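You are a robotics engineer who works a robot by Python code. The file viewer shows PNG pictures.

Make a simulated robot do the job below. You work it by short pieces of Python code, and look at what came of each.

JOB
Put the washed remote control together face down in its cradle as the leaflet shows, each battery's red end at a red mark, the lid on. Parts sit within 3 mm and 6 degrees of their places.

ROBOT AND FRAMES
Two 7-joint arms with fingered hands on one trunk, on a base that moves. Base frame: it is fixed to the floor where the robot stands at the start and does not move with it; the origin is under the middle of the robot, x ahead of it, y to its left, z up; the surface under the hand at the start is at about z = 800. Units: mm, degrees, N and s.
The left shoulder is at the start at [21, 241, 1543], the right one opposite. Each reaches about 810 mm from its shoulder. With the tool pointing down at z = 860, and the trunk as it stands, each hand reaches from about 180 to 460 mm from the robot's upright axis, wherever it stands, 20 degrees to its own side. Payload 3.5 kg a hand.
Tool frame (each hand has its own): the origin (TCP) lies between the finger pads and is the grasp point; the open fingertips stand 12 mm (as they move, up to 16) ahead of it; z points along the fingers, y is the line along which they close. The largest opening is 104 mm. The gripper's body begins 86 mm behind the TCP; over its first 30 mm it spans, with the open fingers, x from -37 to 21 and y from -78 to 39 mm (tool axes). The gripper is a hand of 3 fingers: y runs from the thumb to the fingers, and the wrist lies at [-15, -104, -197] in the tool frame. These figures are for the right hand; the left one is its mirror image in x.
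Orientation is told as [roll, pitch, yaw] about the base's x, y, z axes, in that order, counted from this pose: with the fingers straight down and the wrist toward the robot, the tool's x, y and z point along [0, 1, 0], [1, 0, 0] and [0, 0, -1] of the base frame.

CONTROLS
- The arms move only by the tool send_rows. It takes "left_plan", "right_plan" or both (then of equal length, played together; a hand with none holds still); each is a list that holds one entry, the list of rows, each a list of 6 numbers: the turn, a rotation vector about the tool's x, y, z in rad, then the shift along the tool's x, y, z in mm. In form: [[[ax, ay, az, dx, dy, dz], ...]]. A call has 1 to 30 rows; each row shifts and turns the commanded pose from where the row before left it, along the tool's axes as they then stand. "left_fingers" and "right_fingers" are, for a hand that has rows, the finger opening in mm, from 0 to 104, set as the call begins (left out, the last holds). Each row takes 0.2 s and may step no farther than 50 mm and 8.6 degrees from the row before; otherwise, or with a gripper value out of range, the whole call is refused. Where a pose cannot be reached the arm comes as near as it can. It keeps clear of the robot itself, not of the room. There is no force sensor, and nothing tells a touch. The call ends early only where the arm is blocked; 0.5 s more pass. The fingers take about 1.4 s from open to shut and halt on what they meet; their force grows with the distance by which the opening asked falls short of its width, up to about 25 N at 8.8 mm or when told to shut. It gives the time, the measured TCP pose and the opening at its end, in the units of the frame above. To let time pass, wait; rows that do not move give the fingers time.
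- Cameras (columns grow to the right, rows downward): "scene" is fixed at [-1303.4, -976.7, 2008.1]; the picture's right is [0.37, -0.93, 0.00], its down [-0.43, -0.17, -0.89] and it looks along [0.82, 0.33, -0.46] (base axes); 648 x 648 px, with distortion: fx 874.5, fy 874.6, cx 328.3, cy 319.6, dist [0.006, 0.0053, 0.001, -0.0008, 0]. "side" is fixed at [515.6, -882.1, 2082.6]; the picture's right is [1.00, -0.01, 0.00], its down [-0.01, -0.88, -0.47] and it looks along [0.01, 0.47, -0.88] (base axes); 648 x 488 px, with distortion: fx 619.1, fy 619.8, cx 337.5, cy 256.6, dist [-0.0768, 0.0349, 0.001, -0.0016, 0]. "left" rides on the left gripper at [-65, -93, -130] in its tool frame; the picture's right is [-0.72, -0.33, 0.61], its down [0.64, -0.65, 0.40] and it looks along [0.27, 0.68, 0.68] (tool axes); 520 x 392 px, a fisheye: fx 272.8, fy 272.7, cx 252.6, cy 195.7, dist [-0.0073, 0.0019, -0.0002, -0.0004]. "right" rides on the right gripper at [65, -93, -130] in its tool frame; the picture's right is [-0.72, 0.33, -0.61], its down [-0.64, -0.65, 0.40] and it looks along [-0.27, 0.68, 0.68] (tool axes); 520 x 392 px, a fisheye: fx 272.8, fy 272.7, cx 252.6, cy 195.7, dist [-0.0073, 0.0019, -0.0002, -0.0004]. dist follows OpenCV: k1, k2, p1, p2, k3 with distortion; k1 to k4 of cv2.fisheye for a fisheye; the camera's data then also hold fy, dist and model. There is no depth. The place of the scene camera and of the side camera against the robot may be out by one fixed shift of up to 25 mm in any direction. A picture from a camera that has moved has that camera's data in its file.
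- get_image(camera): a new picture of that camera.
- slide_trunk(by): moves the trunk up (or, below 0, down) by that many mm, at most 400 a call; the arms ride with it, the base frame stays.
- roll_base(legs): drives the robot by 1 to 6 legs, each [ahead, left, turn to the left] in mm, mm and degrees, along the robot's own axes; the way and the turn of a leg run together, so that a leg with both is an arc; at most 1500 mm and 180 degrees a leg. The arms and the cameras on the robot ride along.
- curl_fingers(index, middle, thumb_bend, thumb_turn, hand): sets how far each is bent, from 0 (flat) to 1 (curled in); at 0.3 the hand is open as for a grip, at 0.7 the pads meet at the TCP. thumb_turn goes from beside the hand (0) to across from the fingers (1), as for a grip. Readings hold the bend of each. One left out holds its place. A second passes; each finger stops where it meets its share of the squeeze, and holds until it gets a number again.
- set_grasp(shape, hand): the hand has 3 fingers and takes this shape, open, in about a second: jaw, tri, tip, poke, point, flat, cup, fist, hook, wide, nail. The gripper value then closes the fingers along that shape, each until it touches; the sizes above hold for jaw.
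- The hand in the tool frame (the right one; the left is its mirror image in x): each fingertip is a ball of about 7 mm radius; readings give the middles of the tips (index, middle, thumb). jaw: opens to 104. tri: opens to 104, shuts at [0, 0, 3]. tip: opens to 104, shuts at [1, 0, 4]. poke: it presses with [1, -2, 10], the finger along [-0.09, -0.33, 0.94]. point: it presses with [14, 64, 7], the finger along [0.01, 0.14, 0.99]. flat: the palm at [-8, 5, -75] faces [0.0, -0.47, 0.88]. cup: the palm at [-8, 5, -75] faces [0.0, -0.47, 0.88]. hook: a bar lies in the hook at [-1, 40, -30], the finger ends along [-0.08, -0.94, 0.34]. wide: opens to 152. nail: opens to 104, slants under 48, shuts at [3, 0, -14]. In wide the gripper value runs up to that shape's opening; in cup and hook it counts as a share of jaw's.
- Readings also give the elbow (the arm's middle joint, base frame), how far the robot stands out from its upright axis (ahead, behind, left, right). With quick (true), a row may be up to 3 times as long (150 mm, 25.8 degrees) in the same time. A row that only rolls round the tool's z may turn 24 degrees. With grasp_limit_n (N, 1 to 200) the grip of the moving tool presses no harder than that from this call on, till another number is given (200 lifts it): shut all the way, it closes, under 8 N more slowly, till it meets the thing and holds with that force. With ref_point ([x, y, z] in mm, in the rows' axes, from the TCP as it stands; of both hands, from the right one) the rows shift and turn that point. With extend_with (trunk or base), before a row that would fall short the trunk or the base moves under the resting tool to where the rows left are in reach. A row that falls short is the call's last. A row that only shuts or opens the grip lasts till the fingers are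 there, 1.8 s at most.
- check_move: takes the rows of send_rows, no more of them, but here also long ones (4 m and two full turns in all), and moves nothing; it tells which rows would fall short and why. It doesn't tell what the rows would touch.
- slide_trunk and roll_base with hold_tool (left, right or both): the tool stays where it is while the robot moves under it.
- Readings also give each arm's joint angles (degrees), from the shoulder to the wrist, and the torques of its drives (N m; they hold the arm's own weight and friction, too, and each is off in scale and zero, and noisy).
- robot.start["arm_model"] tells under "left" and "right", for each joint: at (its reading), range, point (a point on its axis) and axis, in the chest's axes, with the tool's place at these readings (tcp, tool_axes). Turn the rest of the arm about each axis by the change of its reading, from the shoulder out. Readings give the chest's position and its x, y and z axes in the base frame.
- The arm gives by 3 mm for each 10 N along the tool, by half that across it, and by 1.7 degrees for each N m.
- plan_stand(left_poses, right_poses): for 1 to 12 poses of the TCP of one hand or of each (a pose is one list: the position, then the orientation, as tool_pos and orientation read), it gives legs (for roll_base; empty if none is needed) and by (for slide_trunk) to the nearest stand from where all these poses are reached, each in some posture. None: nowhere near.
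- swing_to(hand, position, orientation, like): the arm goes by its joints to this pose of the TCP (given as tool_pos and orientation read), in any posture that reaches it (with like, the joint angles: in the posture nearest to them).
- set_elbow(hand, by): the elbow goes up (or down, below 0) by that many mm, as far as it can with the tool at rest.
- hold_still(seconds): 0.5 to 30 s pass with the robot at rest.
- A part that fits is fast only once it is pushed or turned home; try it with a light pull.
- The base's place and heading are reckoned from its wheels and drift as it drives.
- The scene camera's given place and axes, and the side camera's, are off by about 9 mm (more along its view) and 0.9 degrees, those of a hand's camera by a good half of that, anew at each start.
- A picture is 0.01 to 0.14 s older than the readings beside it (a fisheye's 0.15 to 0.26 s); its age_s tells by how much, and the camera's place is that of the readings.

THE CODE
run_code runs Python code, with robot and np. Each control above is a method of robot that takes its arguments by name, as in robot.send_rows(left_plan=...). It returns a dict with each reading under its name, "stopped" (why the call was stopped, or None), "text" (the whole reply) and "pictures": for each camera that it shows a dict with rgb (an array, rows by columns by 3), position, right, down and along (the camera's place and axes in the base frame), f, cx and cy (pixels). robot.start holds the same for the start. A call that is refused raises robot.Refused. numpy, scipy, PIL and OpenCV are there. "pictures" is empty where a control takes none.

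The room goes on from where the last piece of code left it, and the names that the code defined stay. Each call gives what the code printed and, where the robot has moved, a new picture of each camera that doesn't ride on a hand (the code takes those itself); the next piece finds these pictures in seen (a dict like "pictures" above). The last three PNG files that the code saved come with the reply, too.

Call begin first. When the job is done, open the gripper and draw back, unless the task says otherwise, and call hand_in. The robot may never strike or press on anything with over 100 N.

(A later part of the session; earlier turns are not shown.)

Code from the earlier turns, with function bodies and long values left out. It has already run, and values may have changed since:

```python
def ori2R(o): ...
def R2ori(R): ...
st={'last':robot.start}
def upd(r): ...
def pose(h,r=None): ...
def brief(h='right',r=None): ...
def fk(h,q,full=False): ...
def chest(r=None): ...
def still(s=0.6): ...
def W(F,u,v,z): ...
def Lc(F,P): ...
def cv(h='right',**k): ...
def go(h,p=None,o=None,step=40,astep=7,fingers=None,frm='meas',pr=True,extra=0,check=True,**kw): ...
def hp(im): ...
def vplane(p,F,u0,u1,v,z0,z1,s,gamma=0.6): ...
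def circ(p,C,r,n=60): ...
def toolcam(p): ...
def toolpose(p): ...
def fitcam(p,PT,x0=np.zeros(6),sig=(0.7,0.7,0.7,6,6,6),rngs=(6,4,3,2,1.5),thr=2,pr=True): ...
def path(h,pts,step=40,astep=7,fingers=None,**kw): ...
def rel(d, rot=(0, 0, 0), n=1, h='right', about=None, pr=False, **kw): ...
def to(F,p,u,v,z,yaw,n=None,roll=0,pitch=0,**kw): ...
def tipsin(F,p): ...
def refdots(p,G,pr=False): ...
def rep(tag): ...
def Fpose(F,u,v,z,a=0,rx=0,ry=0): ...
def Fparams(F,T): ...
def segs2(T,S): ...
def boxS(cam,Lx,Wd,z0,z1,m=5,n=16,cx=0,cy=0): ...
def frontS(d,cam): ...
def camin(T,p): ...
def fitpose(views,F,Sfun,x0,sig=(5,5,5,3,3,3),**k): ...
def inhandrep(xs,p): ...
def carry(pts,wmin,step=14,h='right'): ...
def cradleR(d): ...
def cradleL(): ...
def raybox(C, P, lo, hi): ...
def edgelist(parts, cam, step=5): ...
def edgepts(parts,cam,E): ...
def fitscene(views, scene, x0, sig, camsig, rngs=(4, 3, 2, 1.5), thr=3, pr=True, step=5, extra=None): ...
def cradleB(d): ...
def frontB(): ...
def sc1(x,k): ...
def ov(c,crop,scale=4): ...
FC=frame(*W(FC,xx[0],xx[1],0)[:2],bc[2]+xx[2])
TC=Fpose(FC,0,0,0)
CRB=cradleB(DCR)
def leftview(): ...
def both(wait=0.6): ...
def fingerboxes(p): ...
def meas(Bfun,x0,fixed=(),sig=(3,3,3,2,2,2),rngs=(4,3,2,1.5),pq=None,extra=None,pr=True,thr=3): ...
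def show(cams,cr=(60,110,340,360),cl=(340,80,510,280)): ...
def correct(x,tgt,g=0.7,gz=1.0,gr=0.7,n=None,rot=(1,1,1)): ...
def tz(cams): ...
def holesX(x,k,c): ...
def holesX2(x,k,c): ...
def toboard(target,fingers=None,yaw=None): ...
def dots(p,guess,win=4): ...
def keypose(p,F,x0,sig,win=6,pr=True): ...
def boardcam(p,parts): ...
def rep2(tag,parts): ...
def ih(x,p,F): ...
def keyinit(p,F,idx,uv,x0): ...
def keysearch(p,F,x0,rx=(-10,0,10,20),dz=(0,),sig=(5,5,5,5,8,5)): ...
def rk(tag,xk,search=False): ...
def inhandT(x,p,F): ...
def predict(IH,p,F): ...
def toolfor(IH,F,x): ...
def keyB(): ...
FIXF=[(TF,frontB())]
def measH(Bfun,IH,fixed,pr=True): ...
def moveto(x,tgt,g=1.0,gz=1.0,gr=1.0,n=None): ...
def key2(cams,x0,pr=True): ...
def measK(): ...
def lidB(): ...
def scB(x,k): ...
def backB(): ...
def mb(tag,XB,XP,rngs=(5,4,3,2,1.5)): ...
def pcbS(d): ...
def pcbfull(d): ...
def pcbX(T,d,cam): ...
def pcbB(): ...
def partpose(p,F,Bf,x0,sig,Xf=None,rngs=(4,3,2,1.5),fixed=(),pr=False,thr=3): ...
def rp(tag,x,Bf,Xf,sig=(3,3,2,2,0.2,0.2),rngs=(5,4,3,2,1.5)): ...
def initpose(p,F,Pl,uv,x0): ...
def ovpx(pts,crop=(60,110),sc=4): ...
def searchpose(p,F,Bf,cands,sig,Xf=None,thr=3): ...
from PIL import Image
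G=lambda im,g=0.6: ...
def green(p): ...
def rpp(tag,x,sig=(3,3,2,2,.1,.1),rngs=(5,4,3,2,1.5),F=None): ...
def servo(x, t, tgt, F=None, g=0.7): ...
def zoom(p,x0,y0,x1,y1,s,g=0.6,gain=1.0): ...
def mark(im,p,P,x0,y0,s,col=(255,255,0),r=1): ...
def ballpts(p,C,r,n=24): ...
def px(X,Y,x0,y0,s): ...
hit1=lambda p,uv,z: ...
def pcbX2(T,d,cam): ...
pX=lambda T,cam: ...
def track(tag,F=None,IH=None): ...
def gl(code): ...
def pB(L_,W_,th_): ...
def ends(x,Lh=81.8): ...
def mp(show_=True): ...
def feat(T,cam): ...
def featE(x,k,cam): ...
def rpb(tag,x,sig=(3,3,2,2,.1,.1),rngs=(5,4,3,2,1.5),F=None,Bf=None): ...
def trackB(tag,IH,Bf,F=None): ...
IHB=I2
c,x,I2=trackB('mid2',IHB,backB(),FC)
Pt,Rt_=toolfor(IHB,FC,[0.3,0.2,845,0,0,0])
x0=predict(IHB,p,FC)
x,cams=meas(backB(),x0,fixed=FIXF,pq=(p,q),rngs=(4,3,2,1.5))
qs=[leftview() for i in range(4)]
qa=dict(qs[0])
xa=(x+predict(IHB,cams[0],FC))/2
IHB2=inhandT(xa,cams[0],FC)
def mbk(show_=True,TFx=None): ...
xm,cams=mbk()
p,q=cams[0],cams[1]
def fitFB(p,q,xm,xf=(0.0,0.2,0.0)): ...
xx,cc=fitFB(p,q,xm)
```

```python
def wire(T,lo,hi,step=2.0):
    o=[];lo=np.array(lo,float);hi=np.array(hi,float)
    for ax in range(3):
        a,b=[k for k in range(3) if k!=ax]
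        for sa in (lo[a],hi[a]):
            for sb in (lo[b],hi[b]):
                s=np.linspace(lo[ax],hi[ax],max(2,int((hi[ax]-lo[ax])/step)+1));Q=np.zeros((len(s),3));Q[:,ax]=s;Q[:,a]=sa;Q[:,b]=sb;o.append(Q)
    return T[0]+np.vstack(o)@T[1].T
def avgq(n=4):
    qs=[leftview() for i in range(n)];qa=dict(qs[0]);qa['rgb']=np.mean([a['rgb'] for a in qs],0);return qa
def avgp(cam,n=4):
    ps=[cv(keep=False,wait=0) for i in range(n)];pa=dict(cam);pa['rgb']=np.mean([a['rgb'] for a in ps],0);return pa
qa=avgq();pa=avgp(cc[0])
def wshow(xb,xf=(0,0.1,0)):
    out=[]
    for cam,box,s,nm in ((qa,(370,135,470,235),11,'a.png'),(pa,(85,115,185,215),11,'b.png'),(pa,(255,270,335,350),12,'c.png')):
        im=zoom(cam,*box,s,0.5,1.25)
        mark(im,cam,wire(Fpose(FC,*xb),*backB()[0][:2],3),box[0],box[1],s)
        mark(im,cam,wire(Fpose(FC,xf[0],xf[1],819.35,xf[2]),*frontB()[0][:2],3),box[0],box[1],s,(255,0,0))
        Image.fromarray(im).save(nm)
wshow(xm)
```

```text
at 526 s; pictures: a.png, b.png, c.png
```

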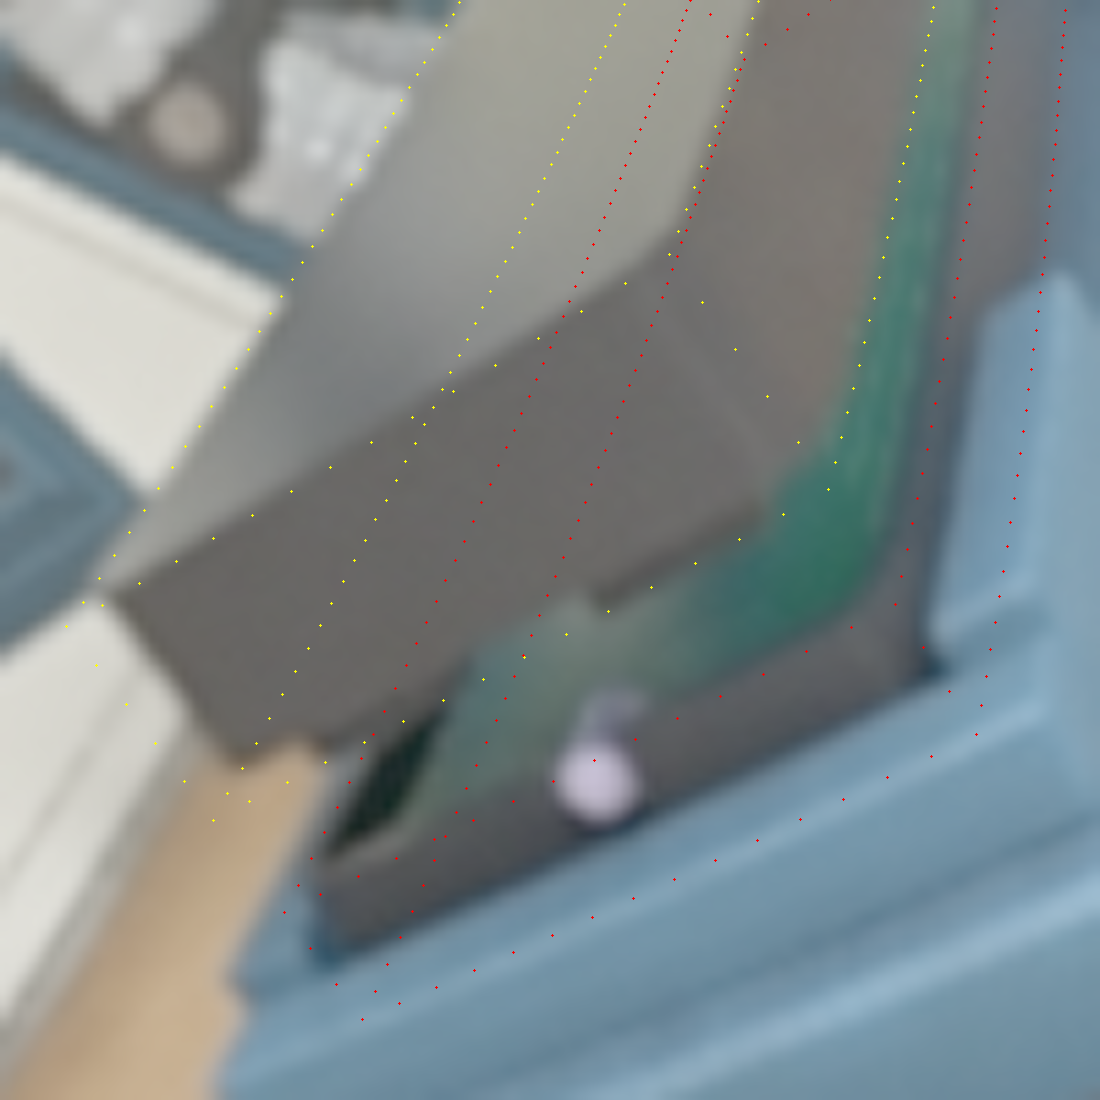

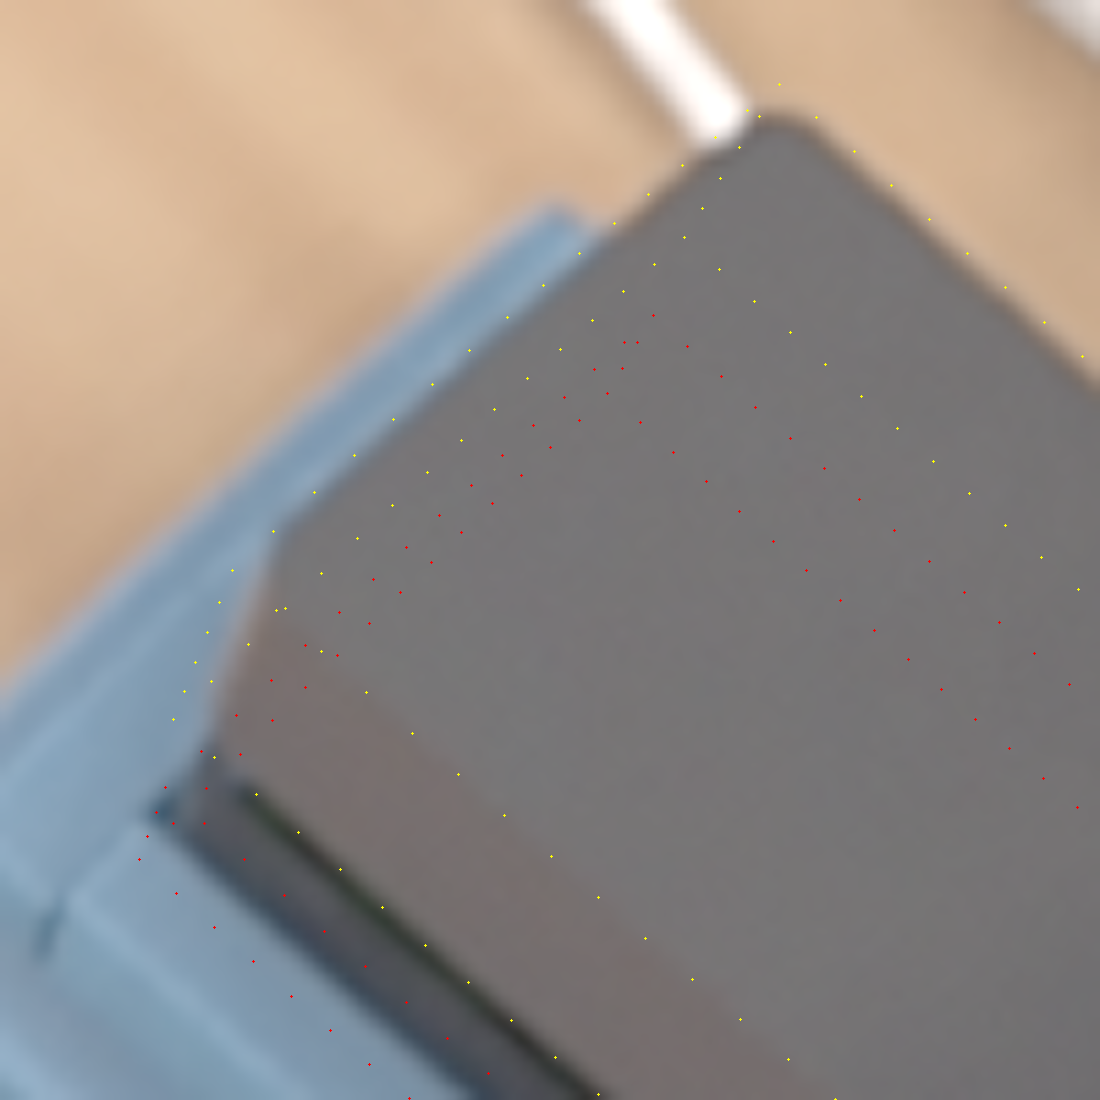

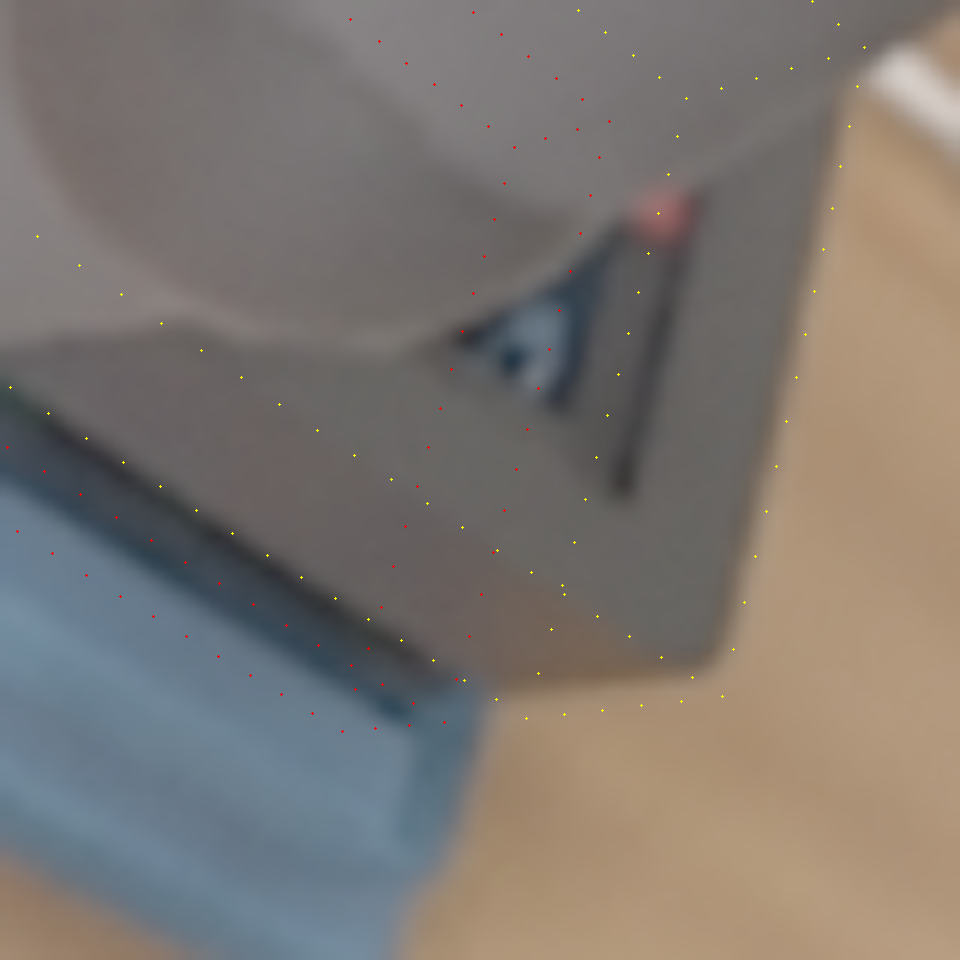

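```python
correct(xm,[0.25,0.15,832.2,0,0,0],g=0.6,gz=0.9,gr=0.6,n=2)
xm,cams=mbk(False)
def cshow(cams):
    qa=avgq(3);pa=avgp(cams[0],3)
    Image.fromarray(zoom(qa,380,145,470,230,12,0.5,1.25)).save('a.png')
    Image.fromarray(np.hstack([zoom(pa,85,155,135,210,12,0.5,1.25),zoom(pa,275,295,325,350,12,0.5,1.25)])).save('b.png')
cshow(cams)
```

```text
rigid [ -0.1   -0.34 832.26   0.14  -0.3    0.1 ] edges [ -0.21   0.09 832.01   0.02   0.53  -0.04] w 43.1 tq [8.68, -4.83, 2.91, 1.62] z 847.3
at 527 s; pictures: scene, side, a.png, b.png
```

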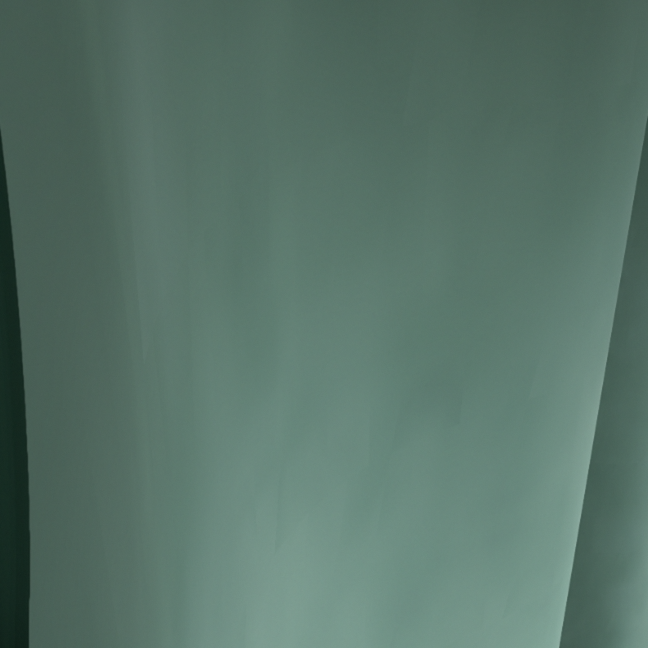

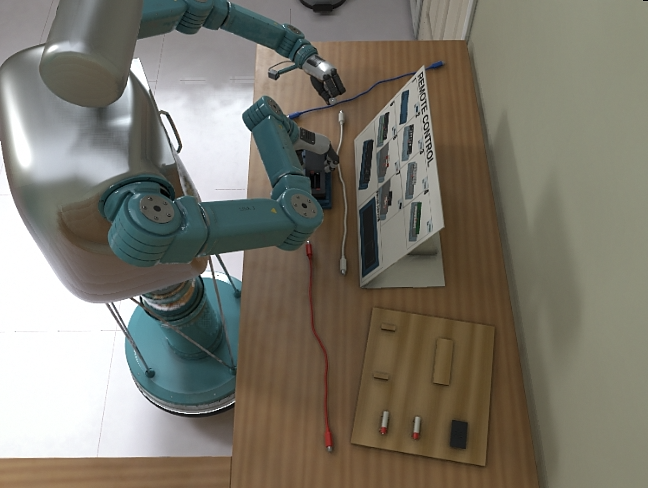

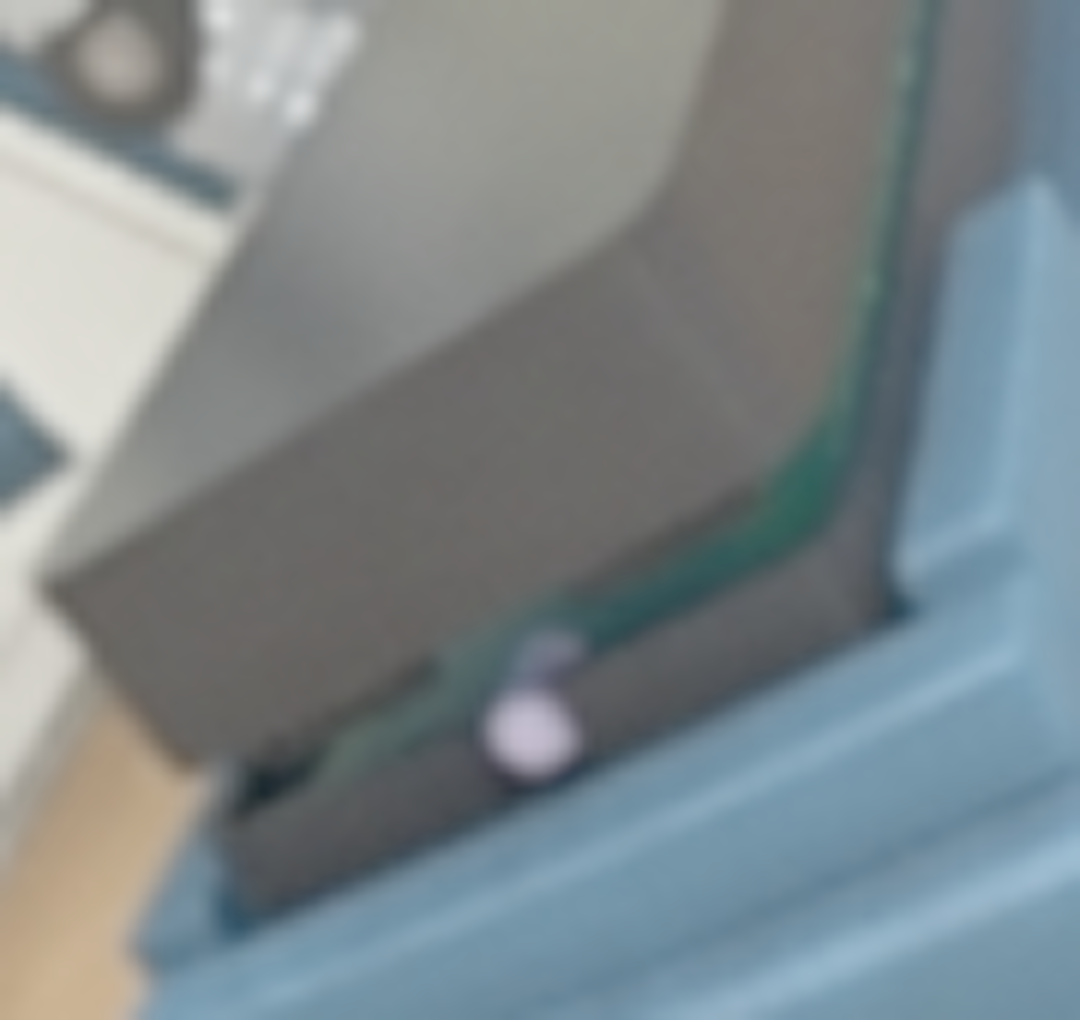

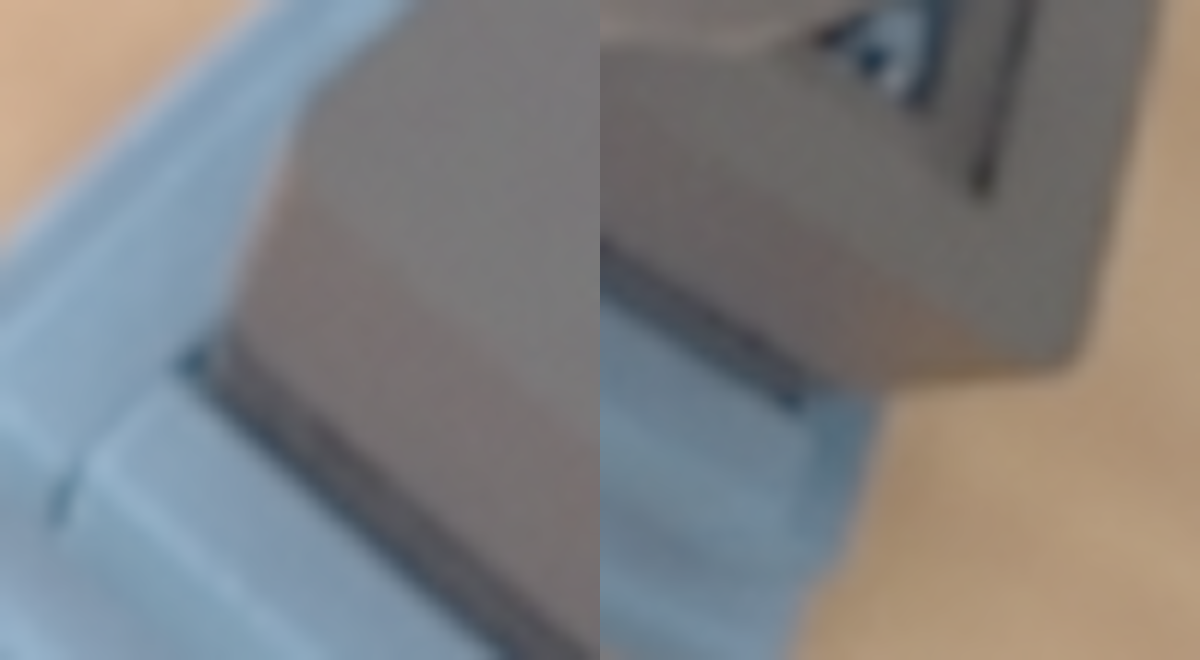

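```python
for i in range(3):
    rel(FC[1]*(0.15 if i==0 else 0)+FC[2]*(0.15 if i==0 else 0)+np.array([0,0,-1.3]),n=2)
    xm,cams=mbk(False)
cshow(cams)
```

```text
rigid [ -0.06  -0.32 831.35   0.08  -0.31   0.03] edges [ -0.28   0.38 830.91  -0.27   0.13  -0.43] w 43.1 tq [8.81, -5.47, 3.12, 1.74] z 846.9
rigid [  0.24  -0.12 829.88   0.1   -0.35   0.07] edges [  0.32   0.12 830.04   0.84  -1.87   0.87] w 43.1 tq [8.61, -5.38, 2.86, 1.95] z 846.2
rigid [  0.15   0.01 828.5    0.05  -0.32   0.02] edges [  0.43  -1.53 829.12  -0.55  -1.06   0.87] w 43.1 tq [8.68, -5.39, 3.2, 1.86] z 845.6
at 531 s; pictures: scene, side, a.png, b.png
```

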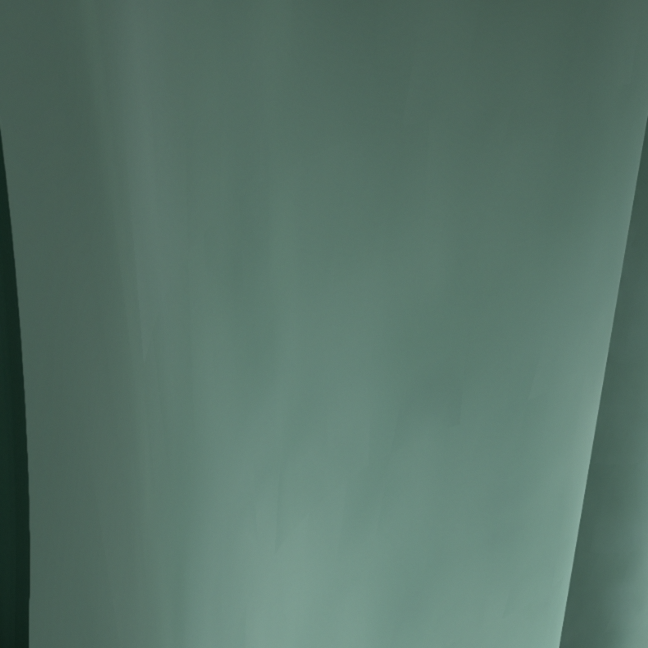

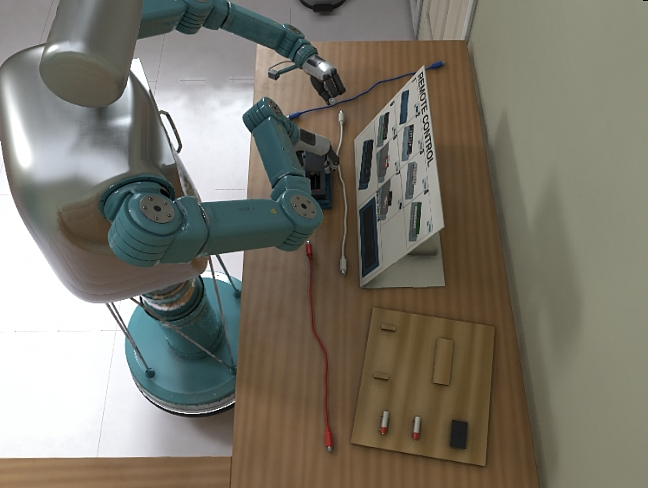

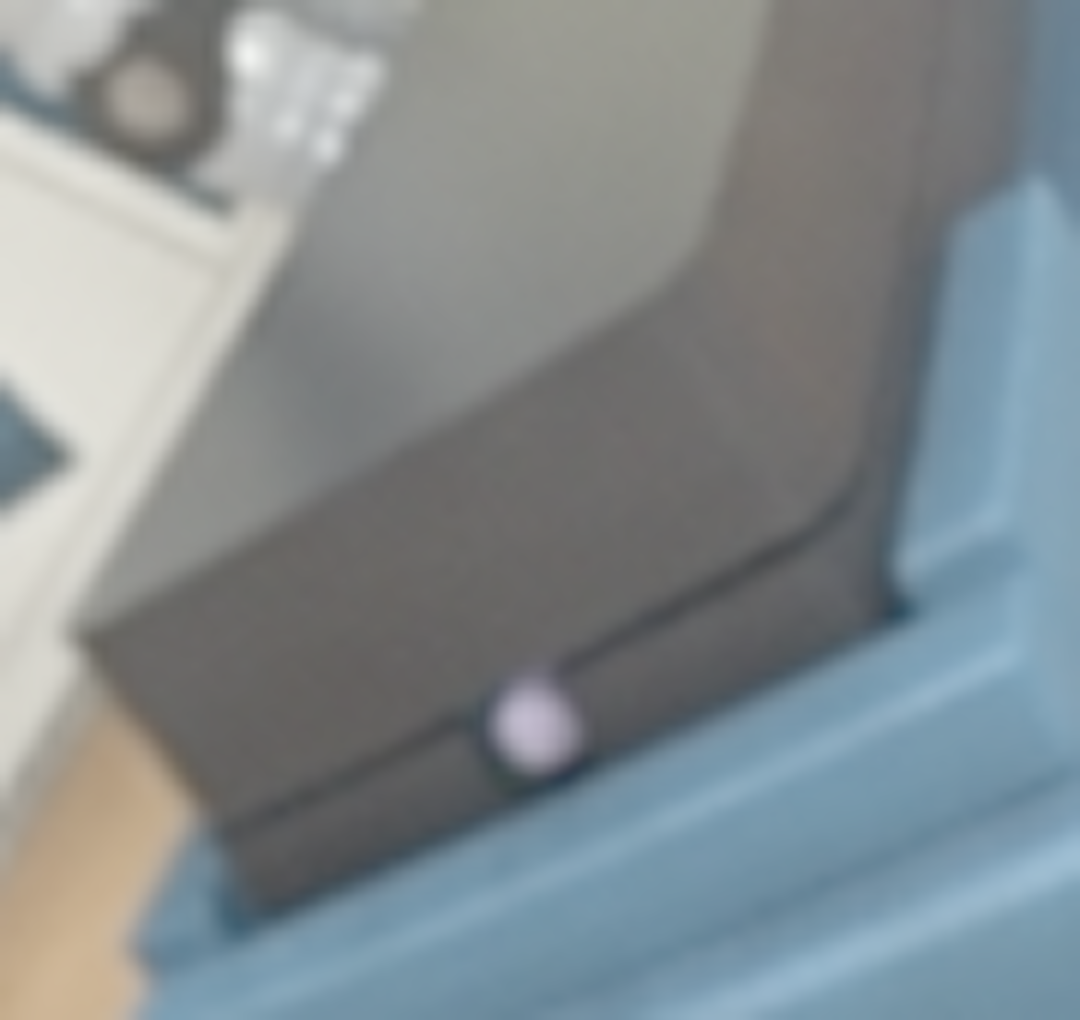

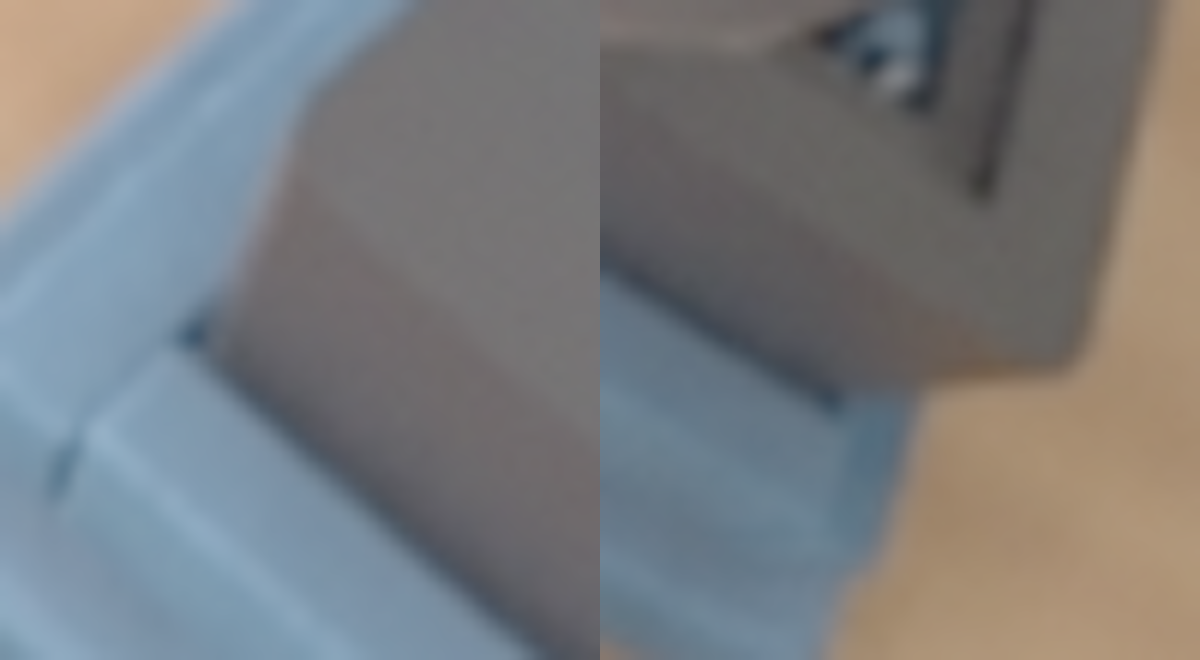

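```python
for i in range(2):
    rel([0,0,-1.2],n=2)
    xm,cams=mbk(False)
cshow(cams)
```

```text
rigid [  0.11  -0.09 828.15   0.1   -0.17   0.01] edges [  0.25   0.24 828.4    0.78  -1.1    0.37] w 43.1 tq [8.15, -5.16, 2.65, 1.71] z 844.6
rigid [  0.12  -0.1  828.02   0.1   -0.15   0.01] edges [  0.26   0.27 828.35   0.76  -1.23   0.4 ] w 43.1 tq [7.84, -4.82, 2.38, 1.79] z 844.4
at 533 s; pictures: scene, side, a.png, b.png
```

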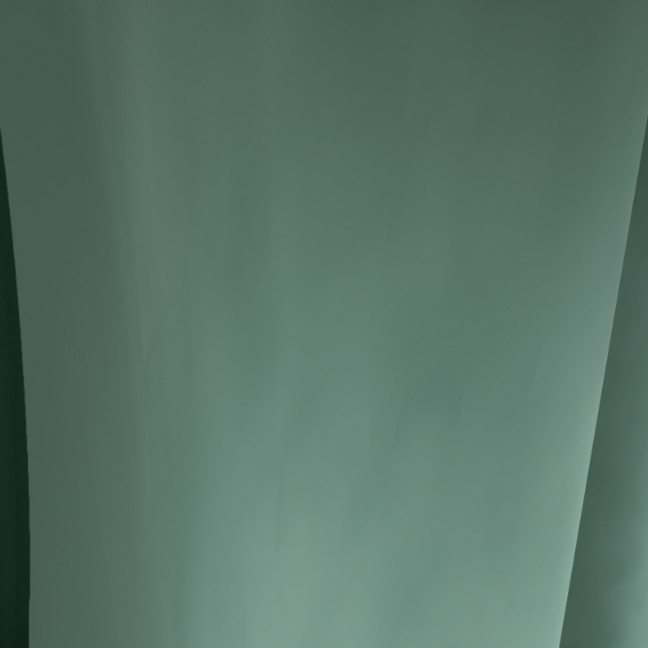

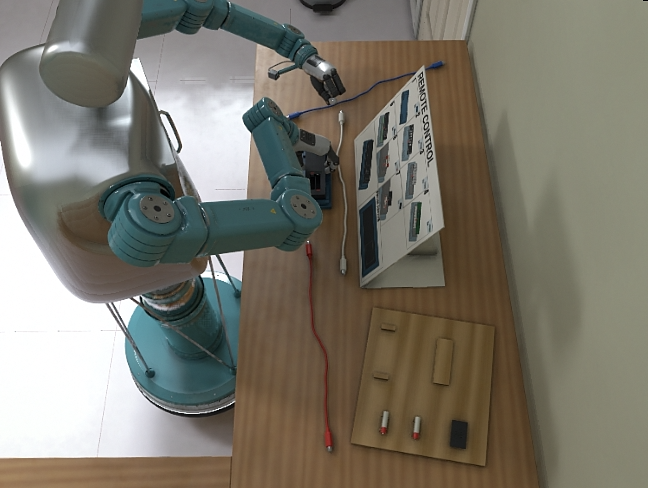

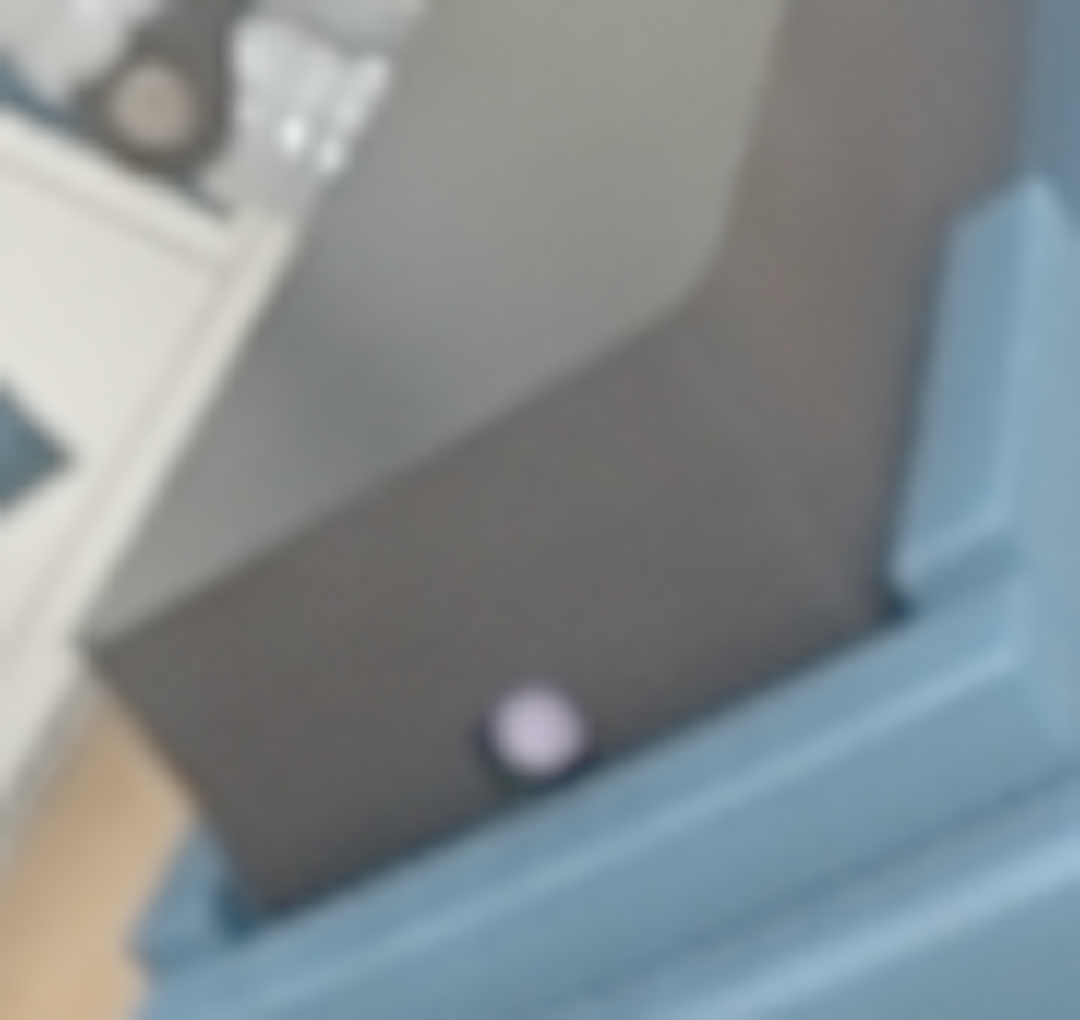

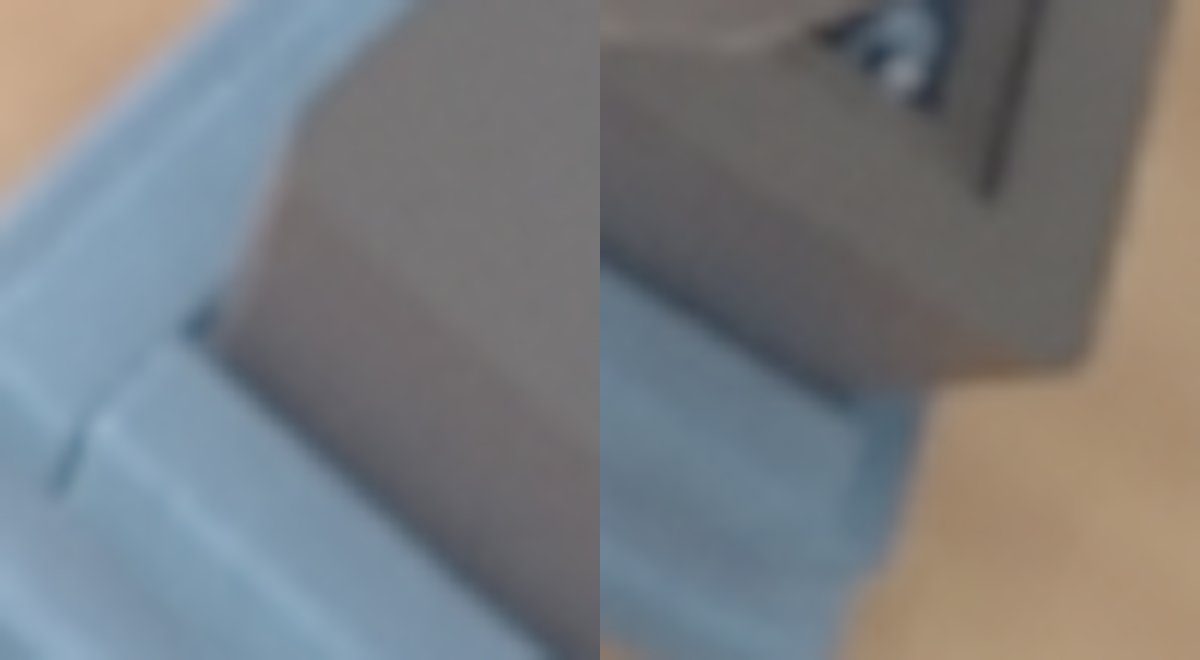

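```python
rel([0,0,1.0],n=1)
upd(robot.curl_fingers(index=0.46,middle=0.463,thumb_bend=0.495,hand='right'))
rel([0,0,40],n=4)
upd(robot.set_grasp(shape='poke',hand='right'))
print(st['last']['right_fingertips'],st['last']['right_width']);brief()
p,q=both()
Image.fromarray(zoom(p,40,60,400,392,3,0.55)).save('a.png');Image.fromarray(zoom(q,300,0,520,280,4)).save('b.png')
```

```text
[[0.3, 8.6, 5.6], [-10.1, -3.6, -41.7], [10.6, 1.6, -39.0]] 0.2
right t 537.5 pos [460.5, 42.6, 883.3] ori [-0.3, 0.2, 0.6] w 0.2 stopped None
at 538 s; pictures: scene, side, a.png, b.png
```

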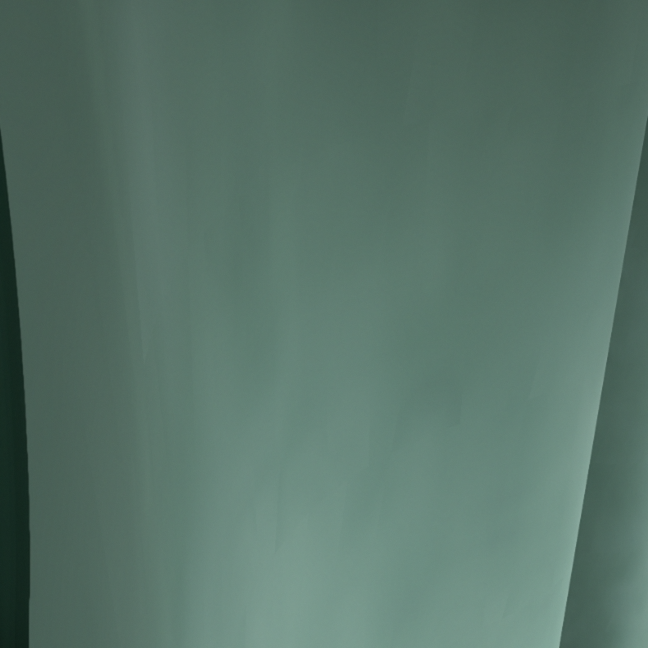

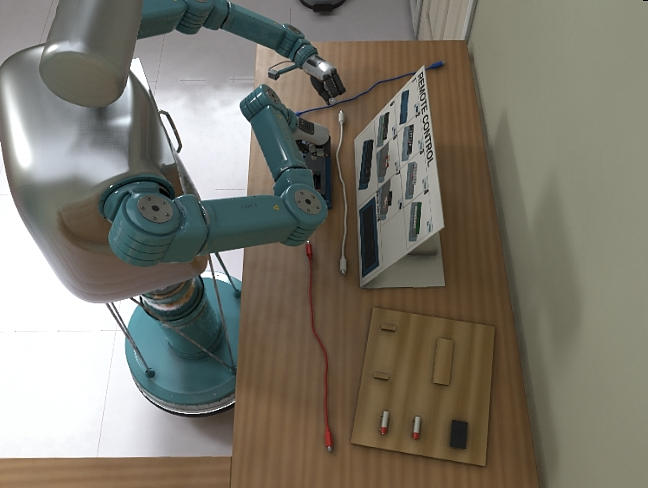

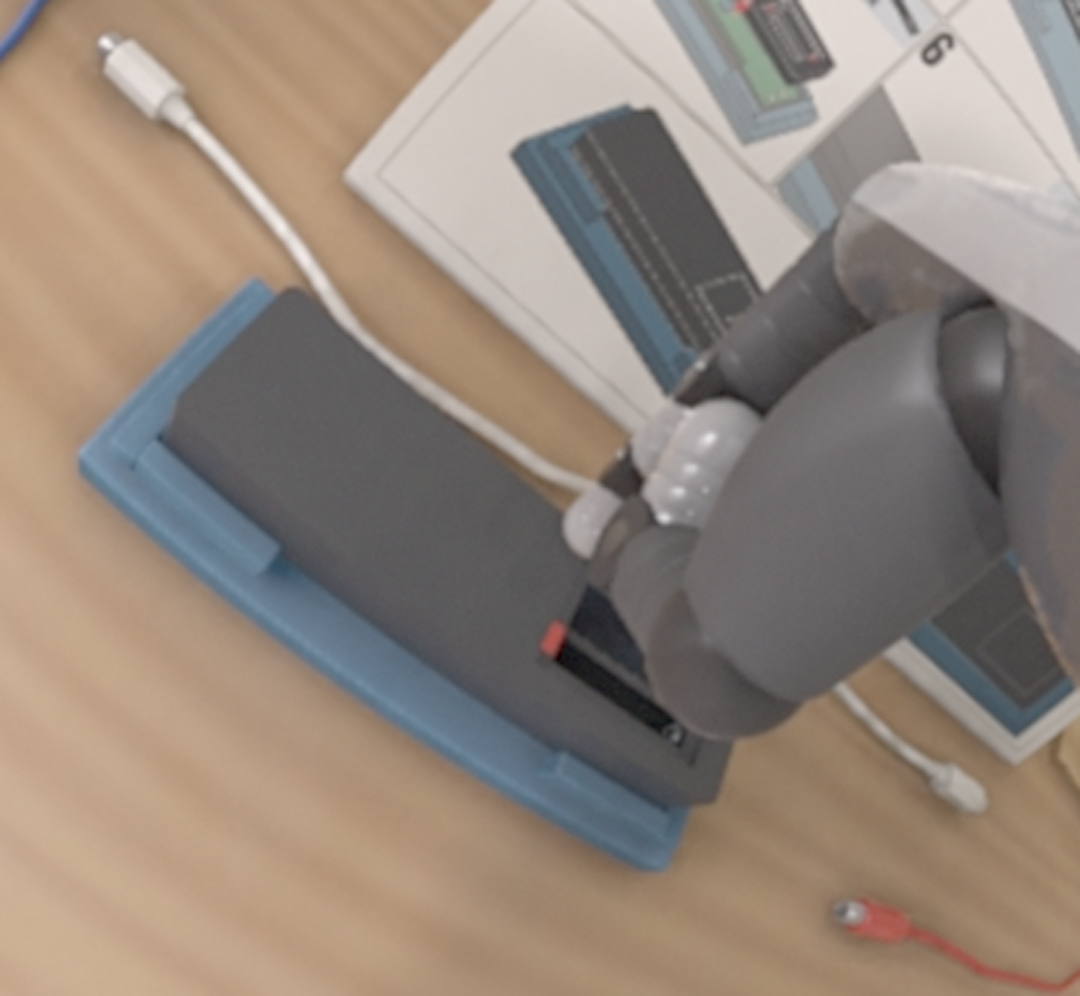

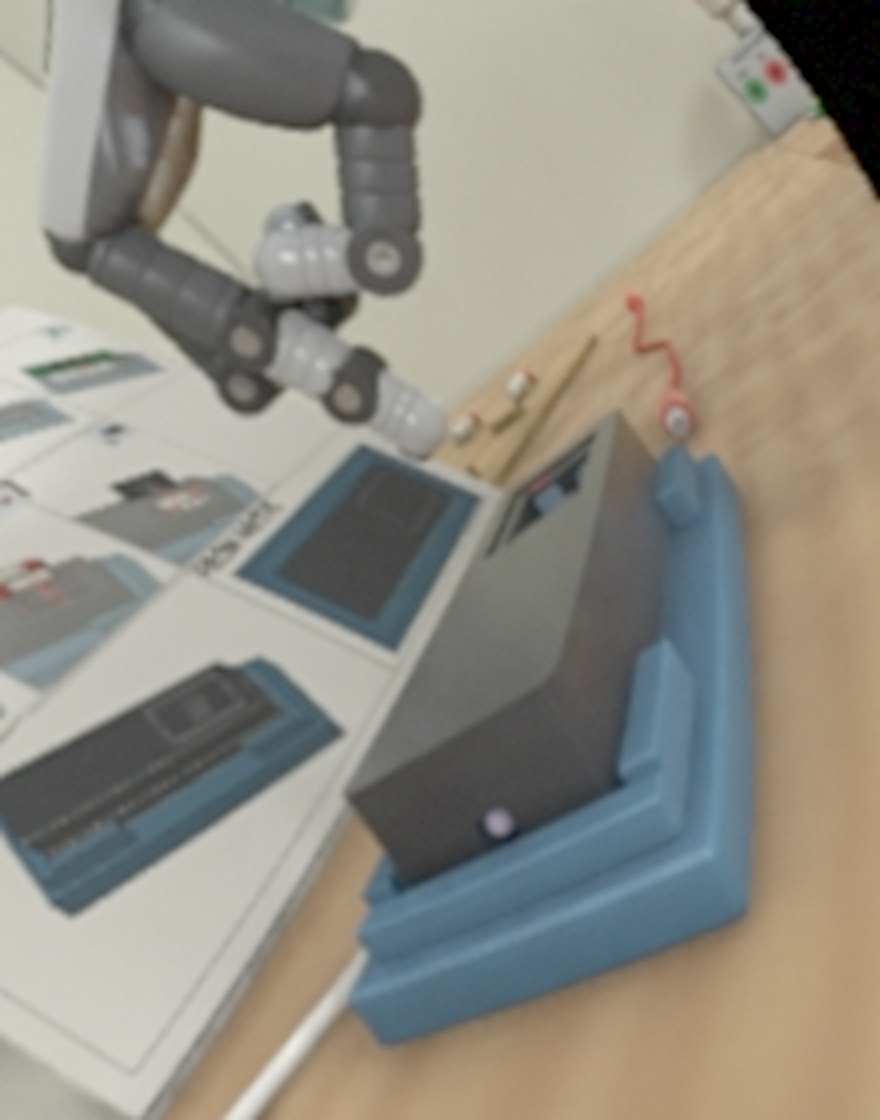

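```python
print(st['last']['right_fingertips'])
def tipW(i=0,h='right'):
    P_,R_=pose(h);return P_+R_@np.array(st['last'][h+'_fingertips'][i])
def jac(h='right',loc=(0,0,0)):
    q_=np.array(st['last'][h+'_joint angles'],float);cp,cR=chest();J=[]
    f_=lambda q_:(lambda a:a[0]+a[1]@np.array(loc,float))(fk(h,q_))
    for i in range(7):
        d=np.zeros(7);d[i]=0.1;J.append(cR@(f_(q_+d)-f_(q_-d))/np.radians(0.2)/1000)
    return np.array(J)
def tq(h='right'): return np.array(st['last'][h+'_joint torques'],float)
def fz(t0,h='right',loc=(0,0,0)):
    J=jac(h,loc);dt=tq(h)-t0
    return -np.linalg.lstsq(J,dt,rcond=None)[0]
def gotip(Pw,o,i=0,h='right',**kw):
    R_=ori2R(o);return go(h,np.array(Pw)-R_@np.array(st['last'][h+'_fingertips'][i]),o,**kw)
gotip(W(FC,0,0,862),[0,-20,0],step=10,astep=4)
print(st['last']['right_fingertips'],Lc(FC,tipW()),st['last']['right_joint angles'])
p,q=both()
print(tipsin(FC,p))
Image.fromarray(zoom(q,300,0,520,280,4)).save('b.png')
```

```text
[[1.3, 1.1, 3.6], [-9.4, -3.6, -46.7], [6.9, -3.8, -41.1]]
right t 539.7 pos [459.9, 45.9, 865.9] ori [0.0, -20.3, -0.2] w 0.2 stopped None
[[1.3, 1.1, 3.6], [-9.4, -3.6, -46.7], [6.9, -3.8, -41.1]] [  0.41   0.2  862.91] [58.2, -6.0, -98.1, 86.5, 0.6, -110.9, 110.7]
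[[ -0.05   2.58 861.52]
 [ 10.45 -19.28 907.11]
 [ -5.83 -17.43 901.76]]
at 540 s; pictures: scene, side, b.png
```

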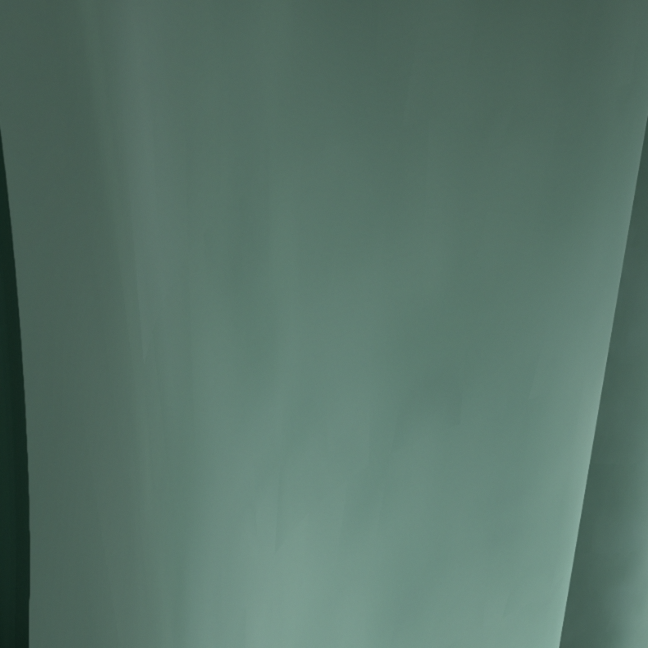

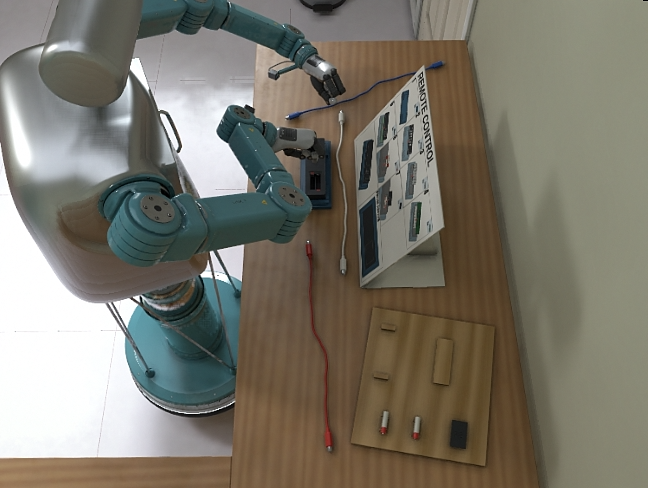

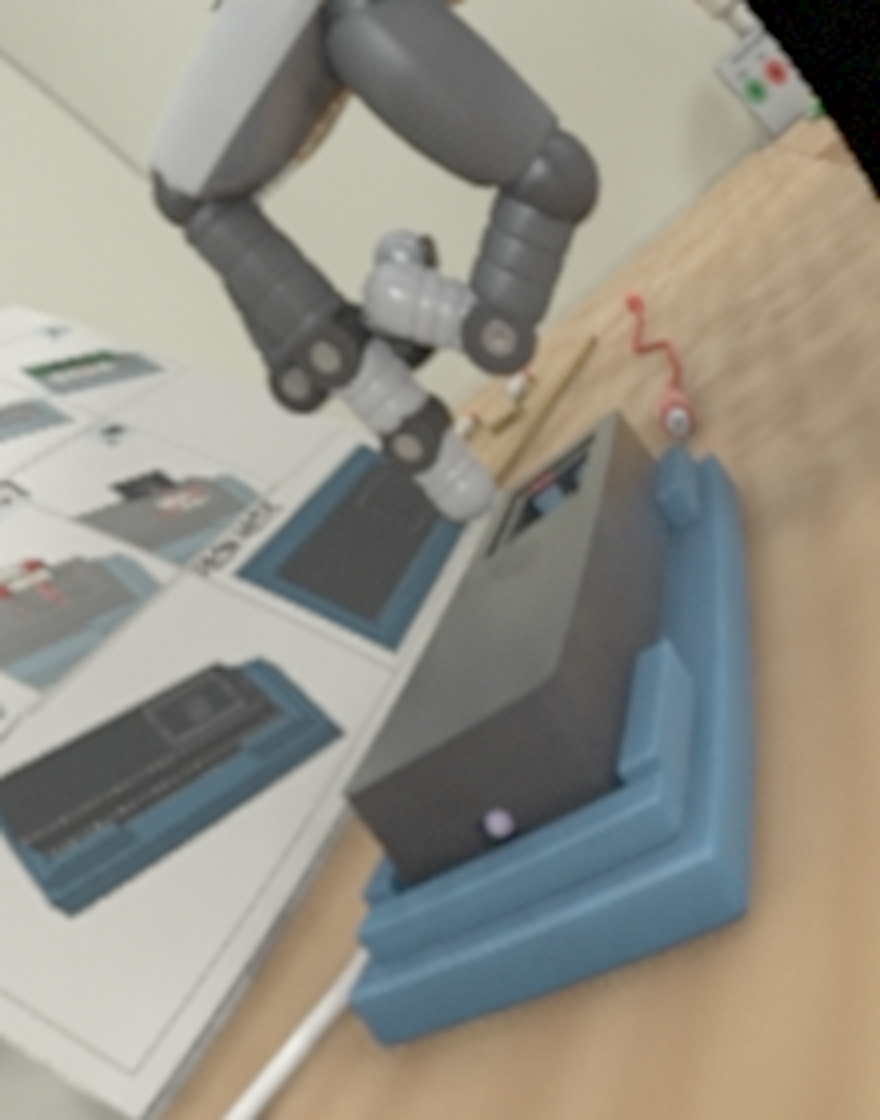

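```python
def press(Fmax,step=1.5,nmax=14,h='right',i=0,hold=0.6,pr=True):
    t0=tq(h);z0=tipW(i,h)[2];tot=0
    for k in range(nmax):
        r=rel([0,0,-step],n=1,h=h);tot+=step
        F_=fz(t0,h,st['last'][h+'_fingertips'][i])
        if pr: print(round(tot,1),'tip',Lc(FC,tipW(i,h)),'F',np.round(F_,1),st['last'][h+'_fingertips'][i])
        if r['stopped'] or F_[2]>Fmax: break
    if hold: still(hold)
    return tot
rel([0,0,-8],n=3)
qb=avgq(2)
tot=press(25)
qa=avgq(2)
Image.fromarray(np.hstack([zoom(qb,370,90,490,240,5,0.5,1.2),zoom(qa,370,90,490,240,5,0.5,1.2)])).save('a.png')
rel([0,0,tot+4],n=3)
```

```text
1.5 tip [  0.51   1.1  854.5 ] F [-0.2  0.2 -0.8] [1.3, 1.1, 3.6]
3.0 tip [ -0.19   1.2  852.3 ] F [ 0.2  0.7 -0.6] [1.3, 1.1, 3.6]
4.5 tip [ -0.09  -0.2  850.2 ] F [ 0.4 -0.5  0.2] [1.3, 1.1, 3.6]
6.0 tip [  0.81   0.5  848.4 ] F [ 0.3 -0.9  1.5] [1.3, 1.1, 3.6]
7.5 tip [  0.81   0.31 848.11] F [ 0.4 -0.9  2.5] [1.3, 1.1, 3.6]
9.0 tip [ -0.59   1.01 848.11] F [ 1.6 -0.2  4.4] [1.3, 1.1, 3.6]
10.5 tip [ -0.69   1.12 848.12] F [ 0.5 -1.2  7.3] [1.3, 1.1, 3.6]
12.0 tip [ -0.69   1.03 848.03] F [ 0.  -2.8  9.3] [1.3, 1.1, 3.6]
13.5 tip [ -0.8    0.63 847.83] F [-0.1 -2.7 12.7] [1.3, 1.1, 3.6]
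15.0 tip [ -0.89   0.64 847.74] F [-1.4 -4.8 16.9] [1.3, 1.1, 3.6]
16.5 tip [ -0.9    0.64 847.74] F [-2.3 -4.9 18.6] [1.3, 1.1, 3.6]
18.0 tip [ -0.5    0.14 848.64] F [-2.4 -1.9 19.6] [1.3, 1.1, 3.6]
19.5 tip [ -0.51   0.06 848.56] F [-3.1 -3.3 23.3] [1.3, 1.1, 3.6]
21.0 tip [ -0.62  -0.14 848.16] F [-3.1 -3.3 24.3] [1.3, 1.1, 3.6]
at 549 s; pictures: scene, side, a.png
```

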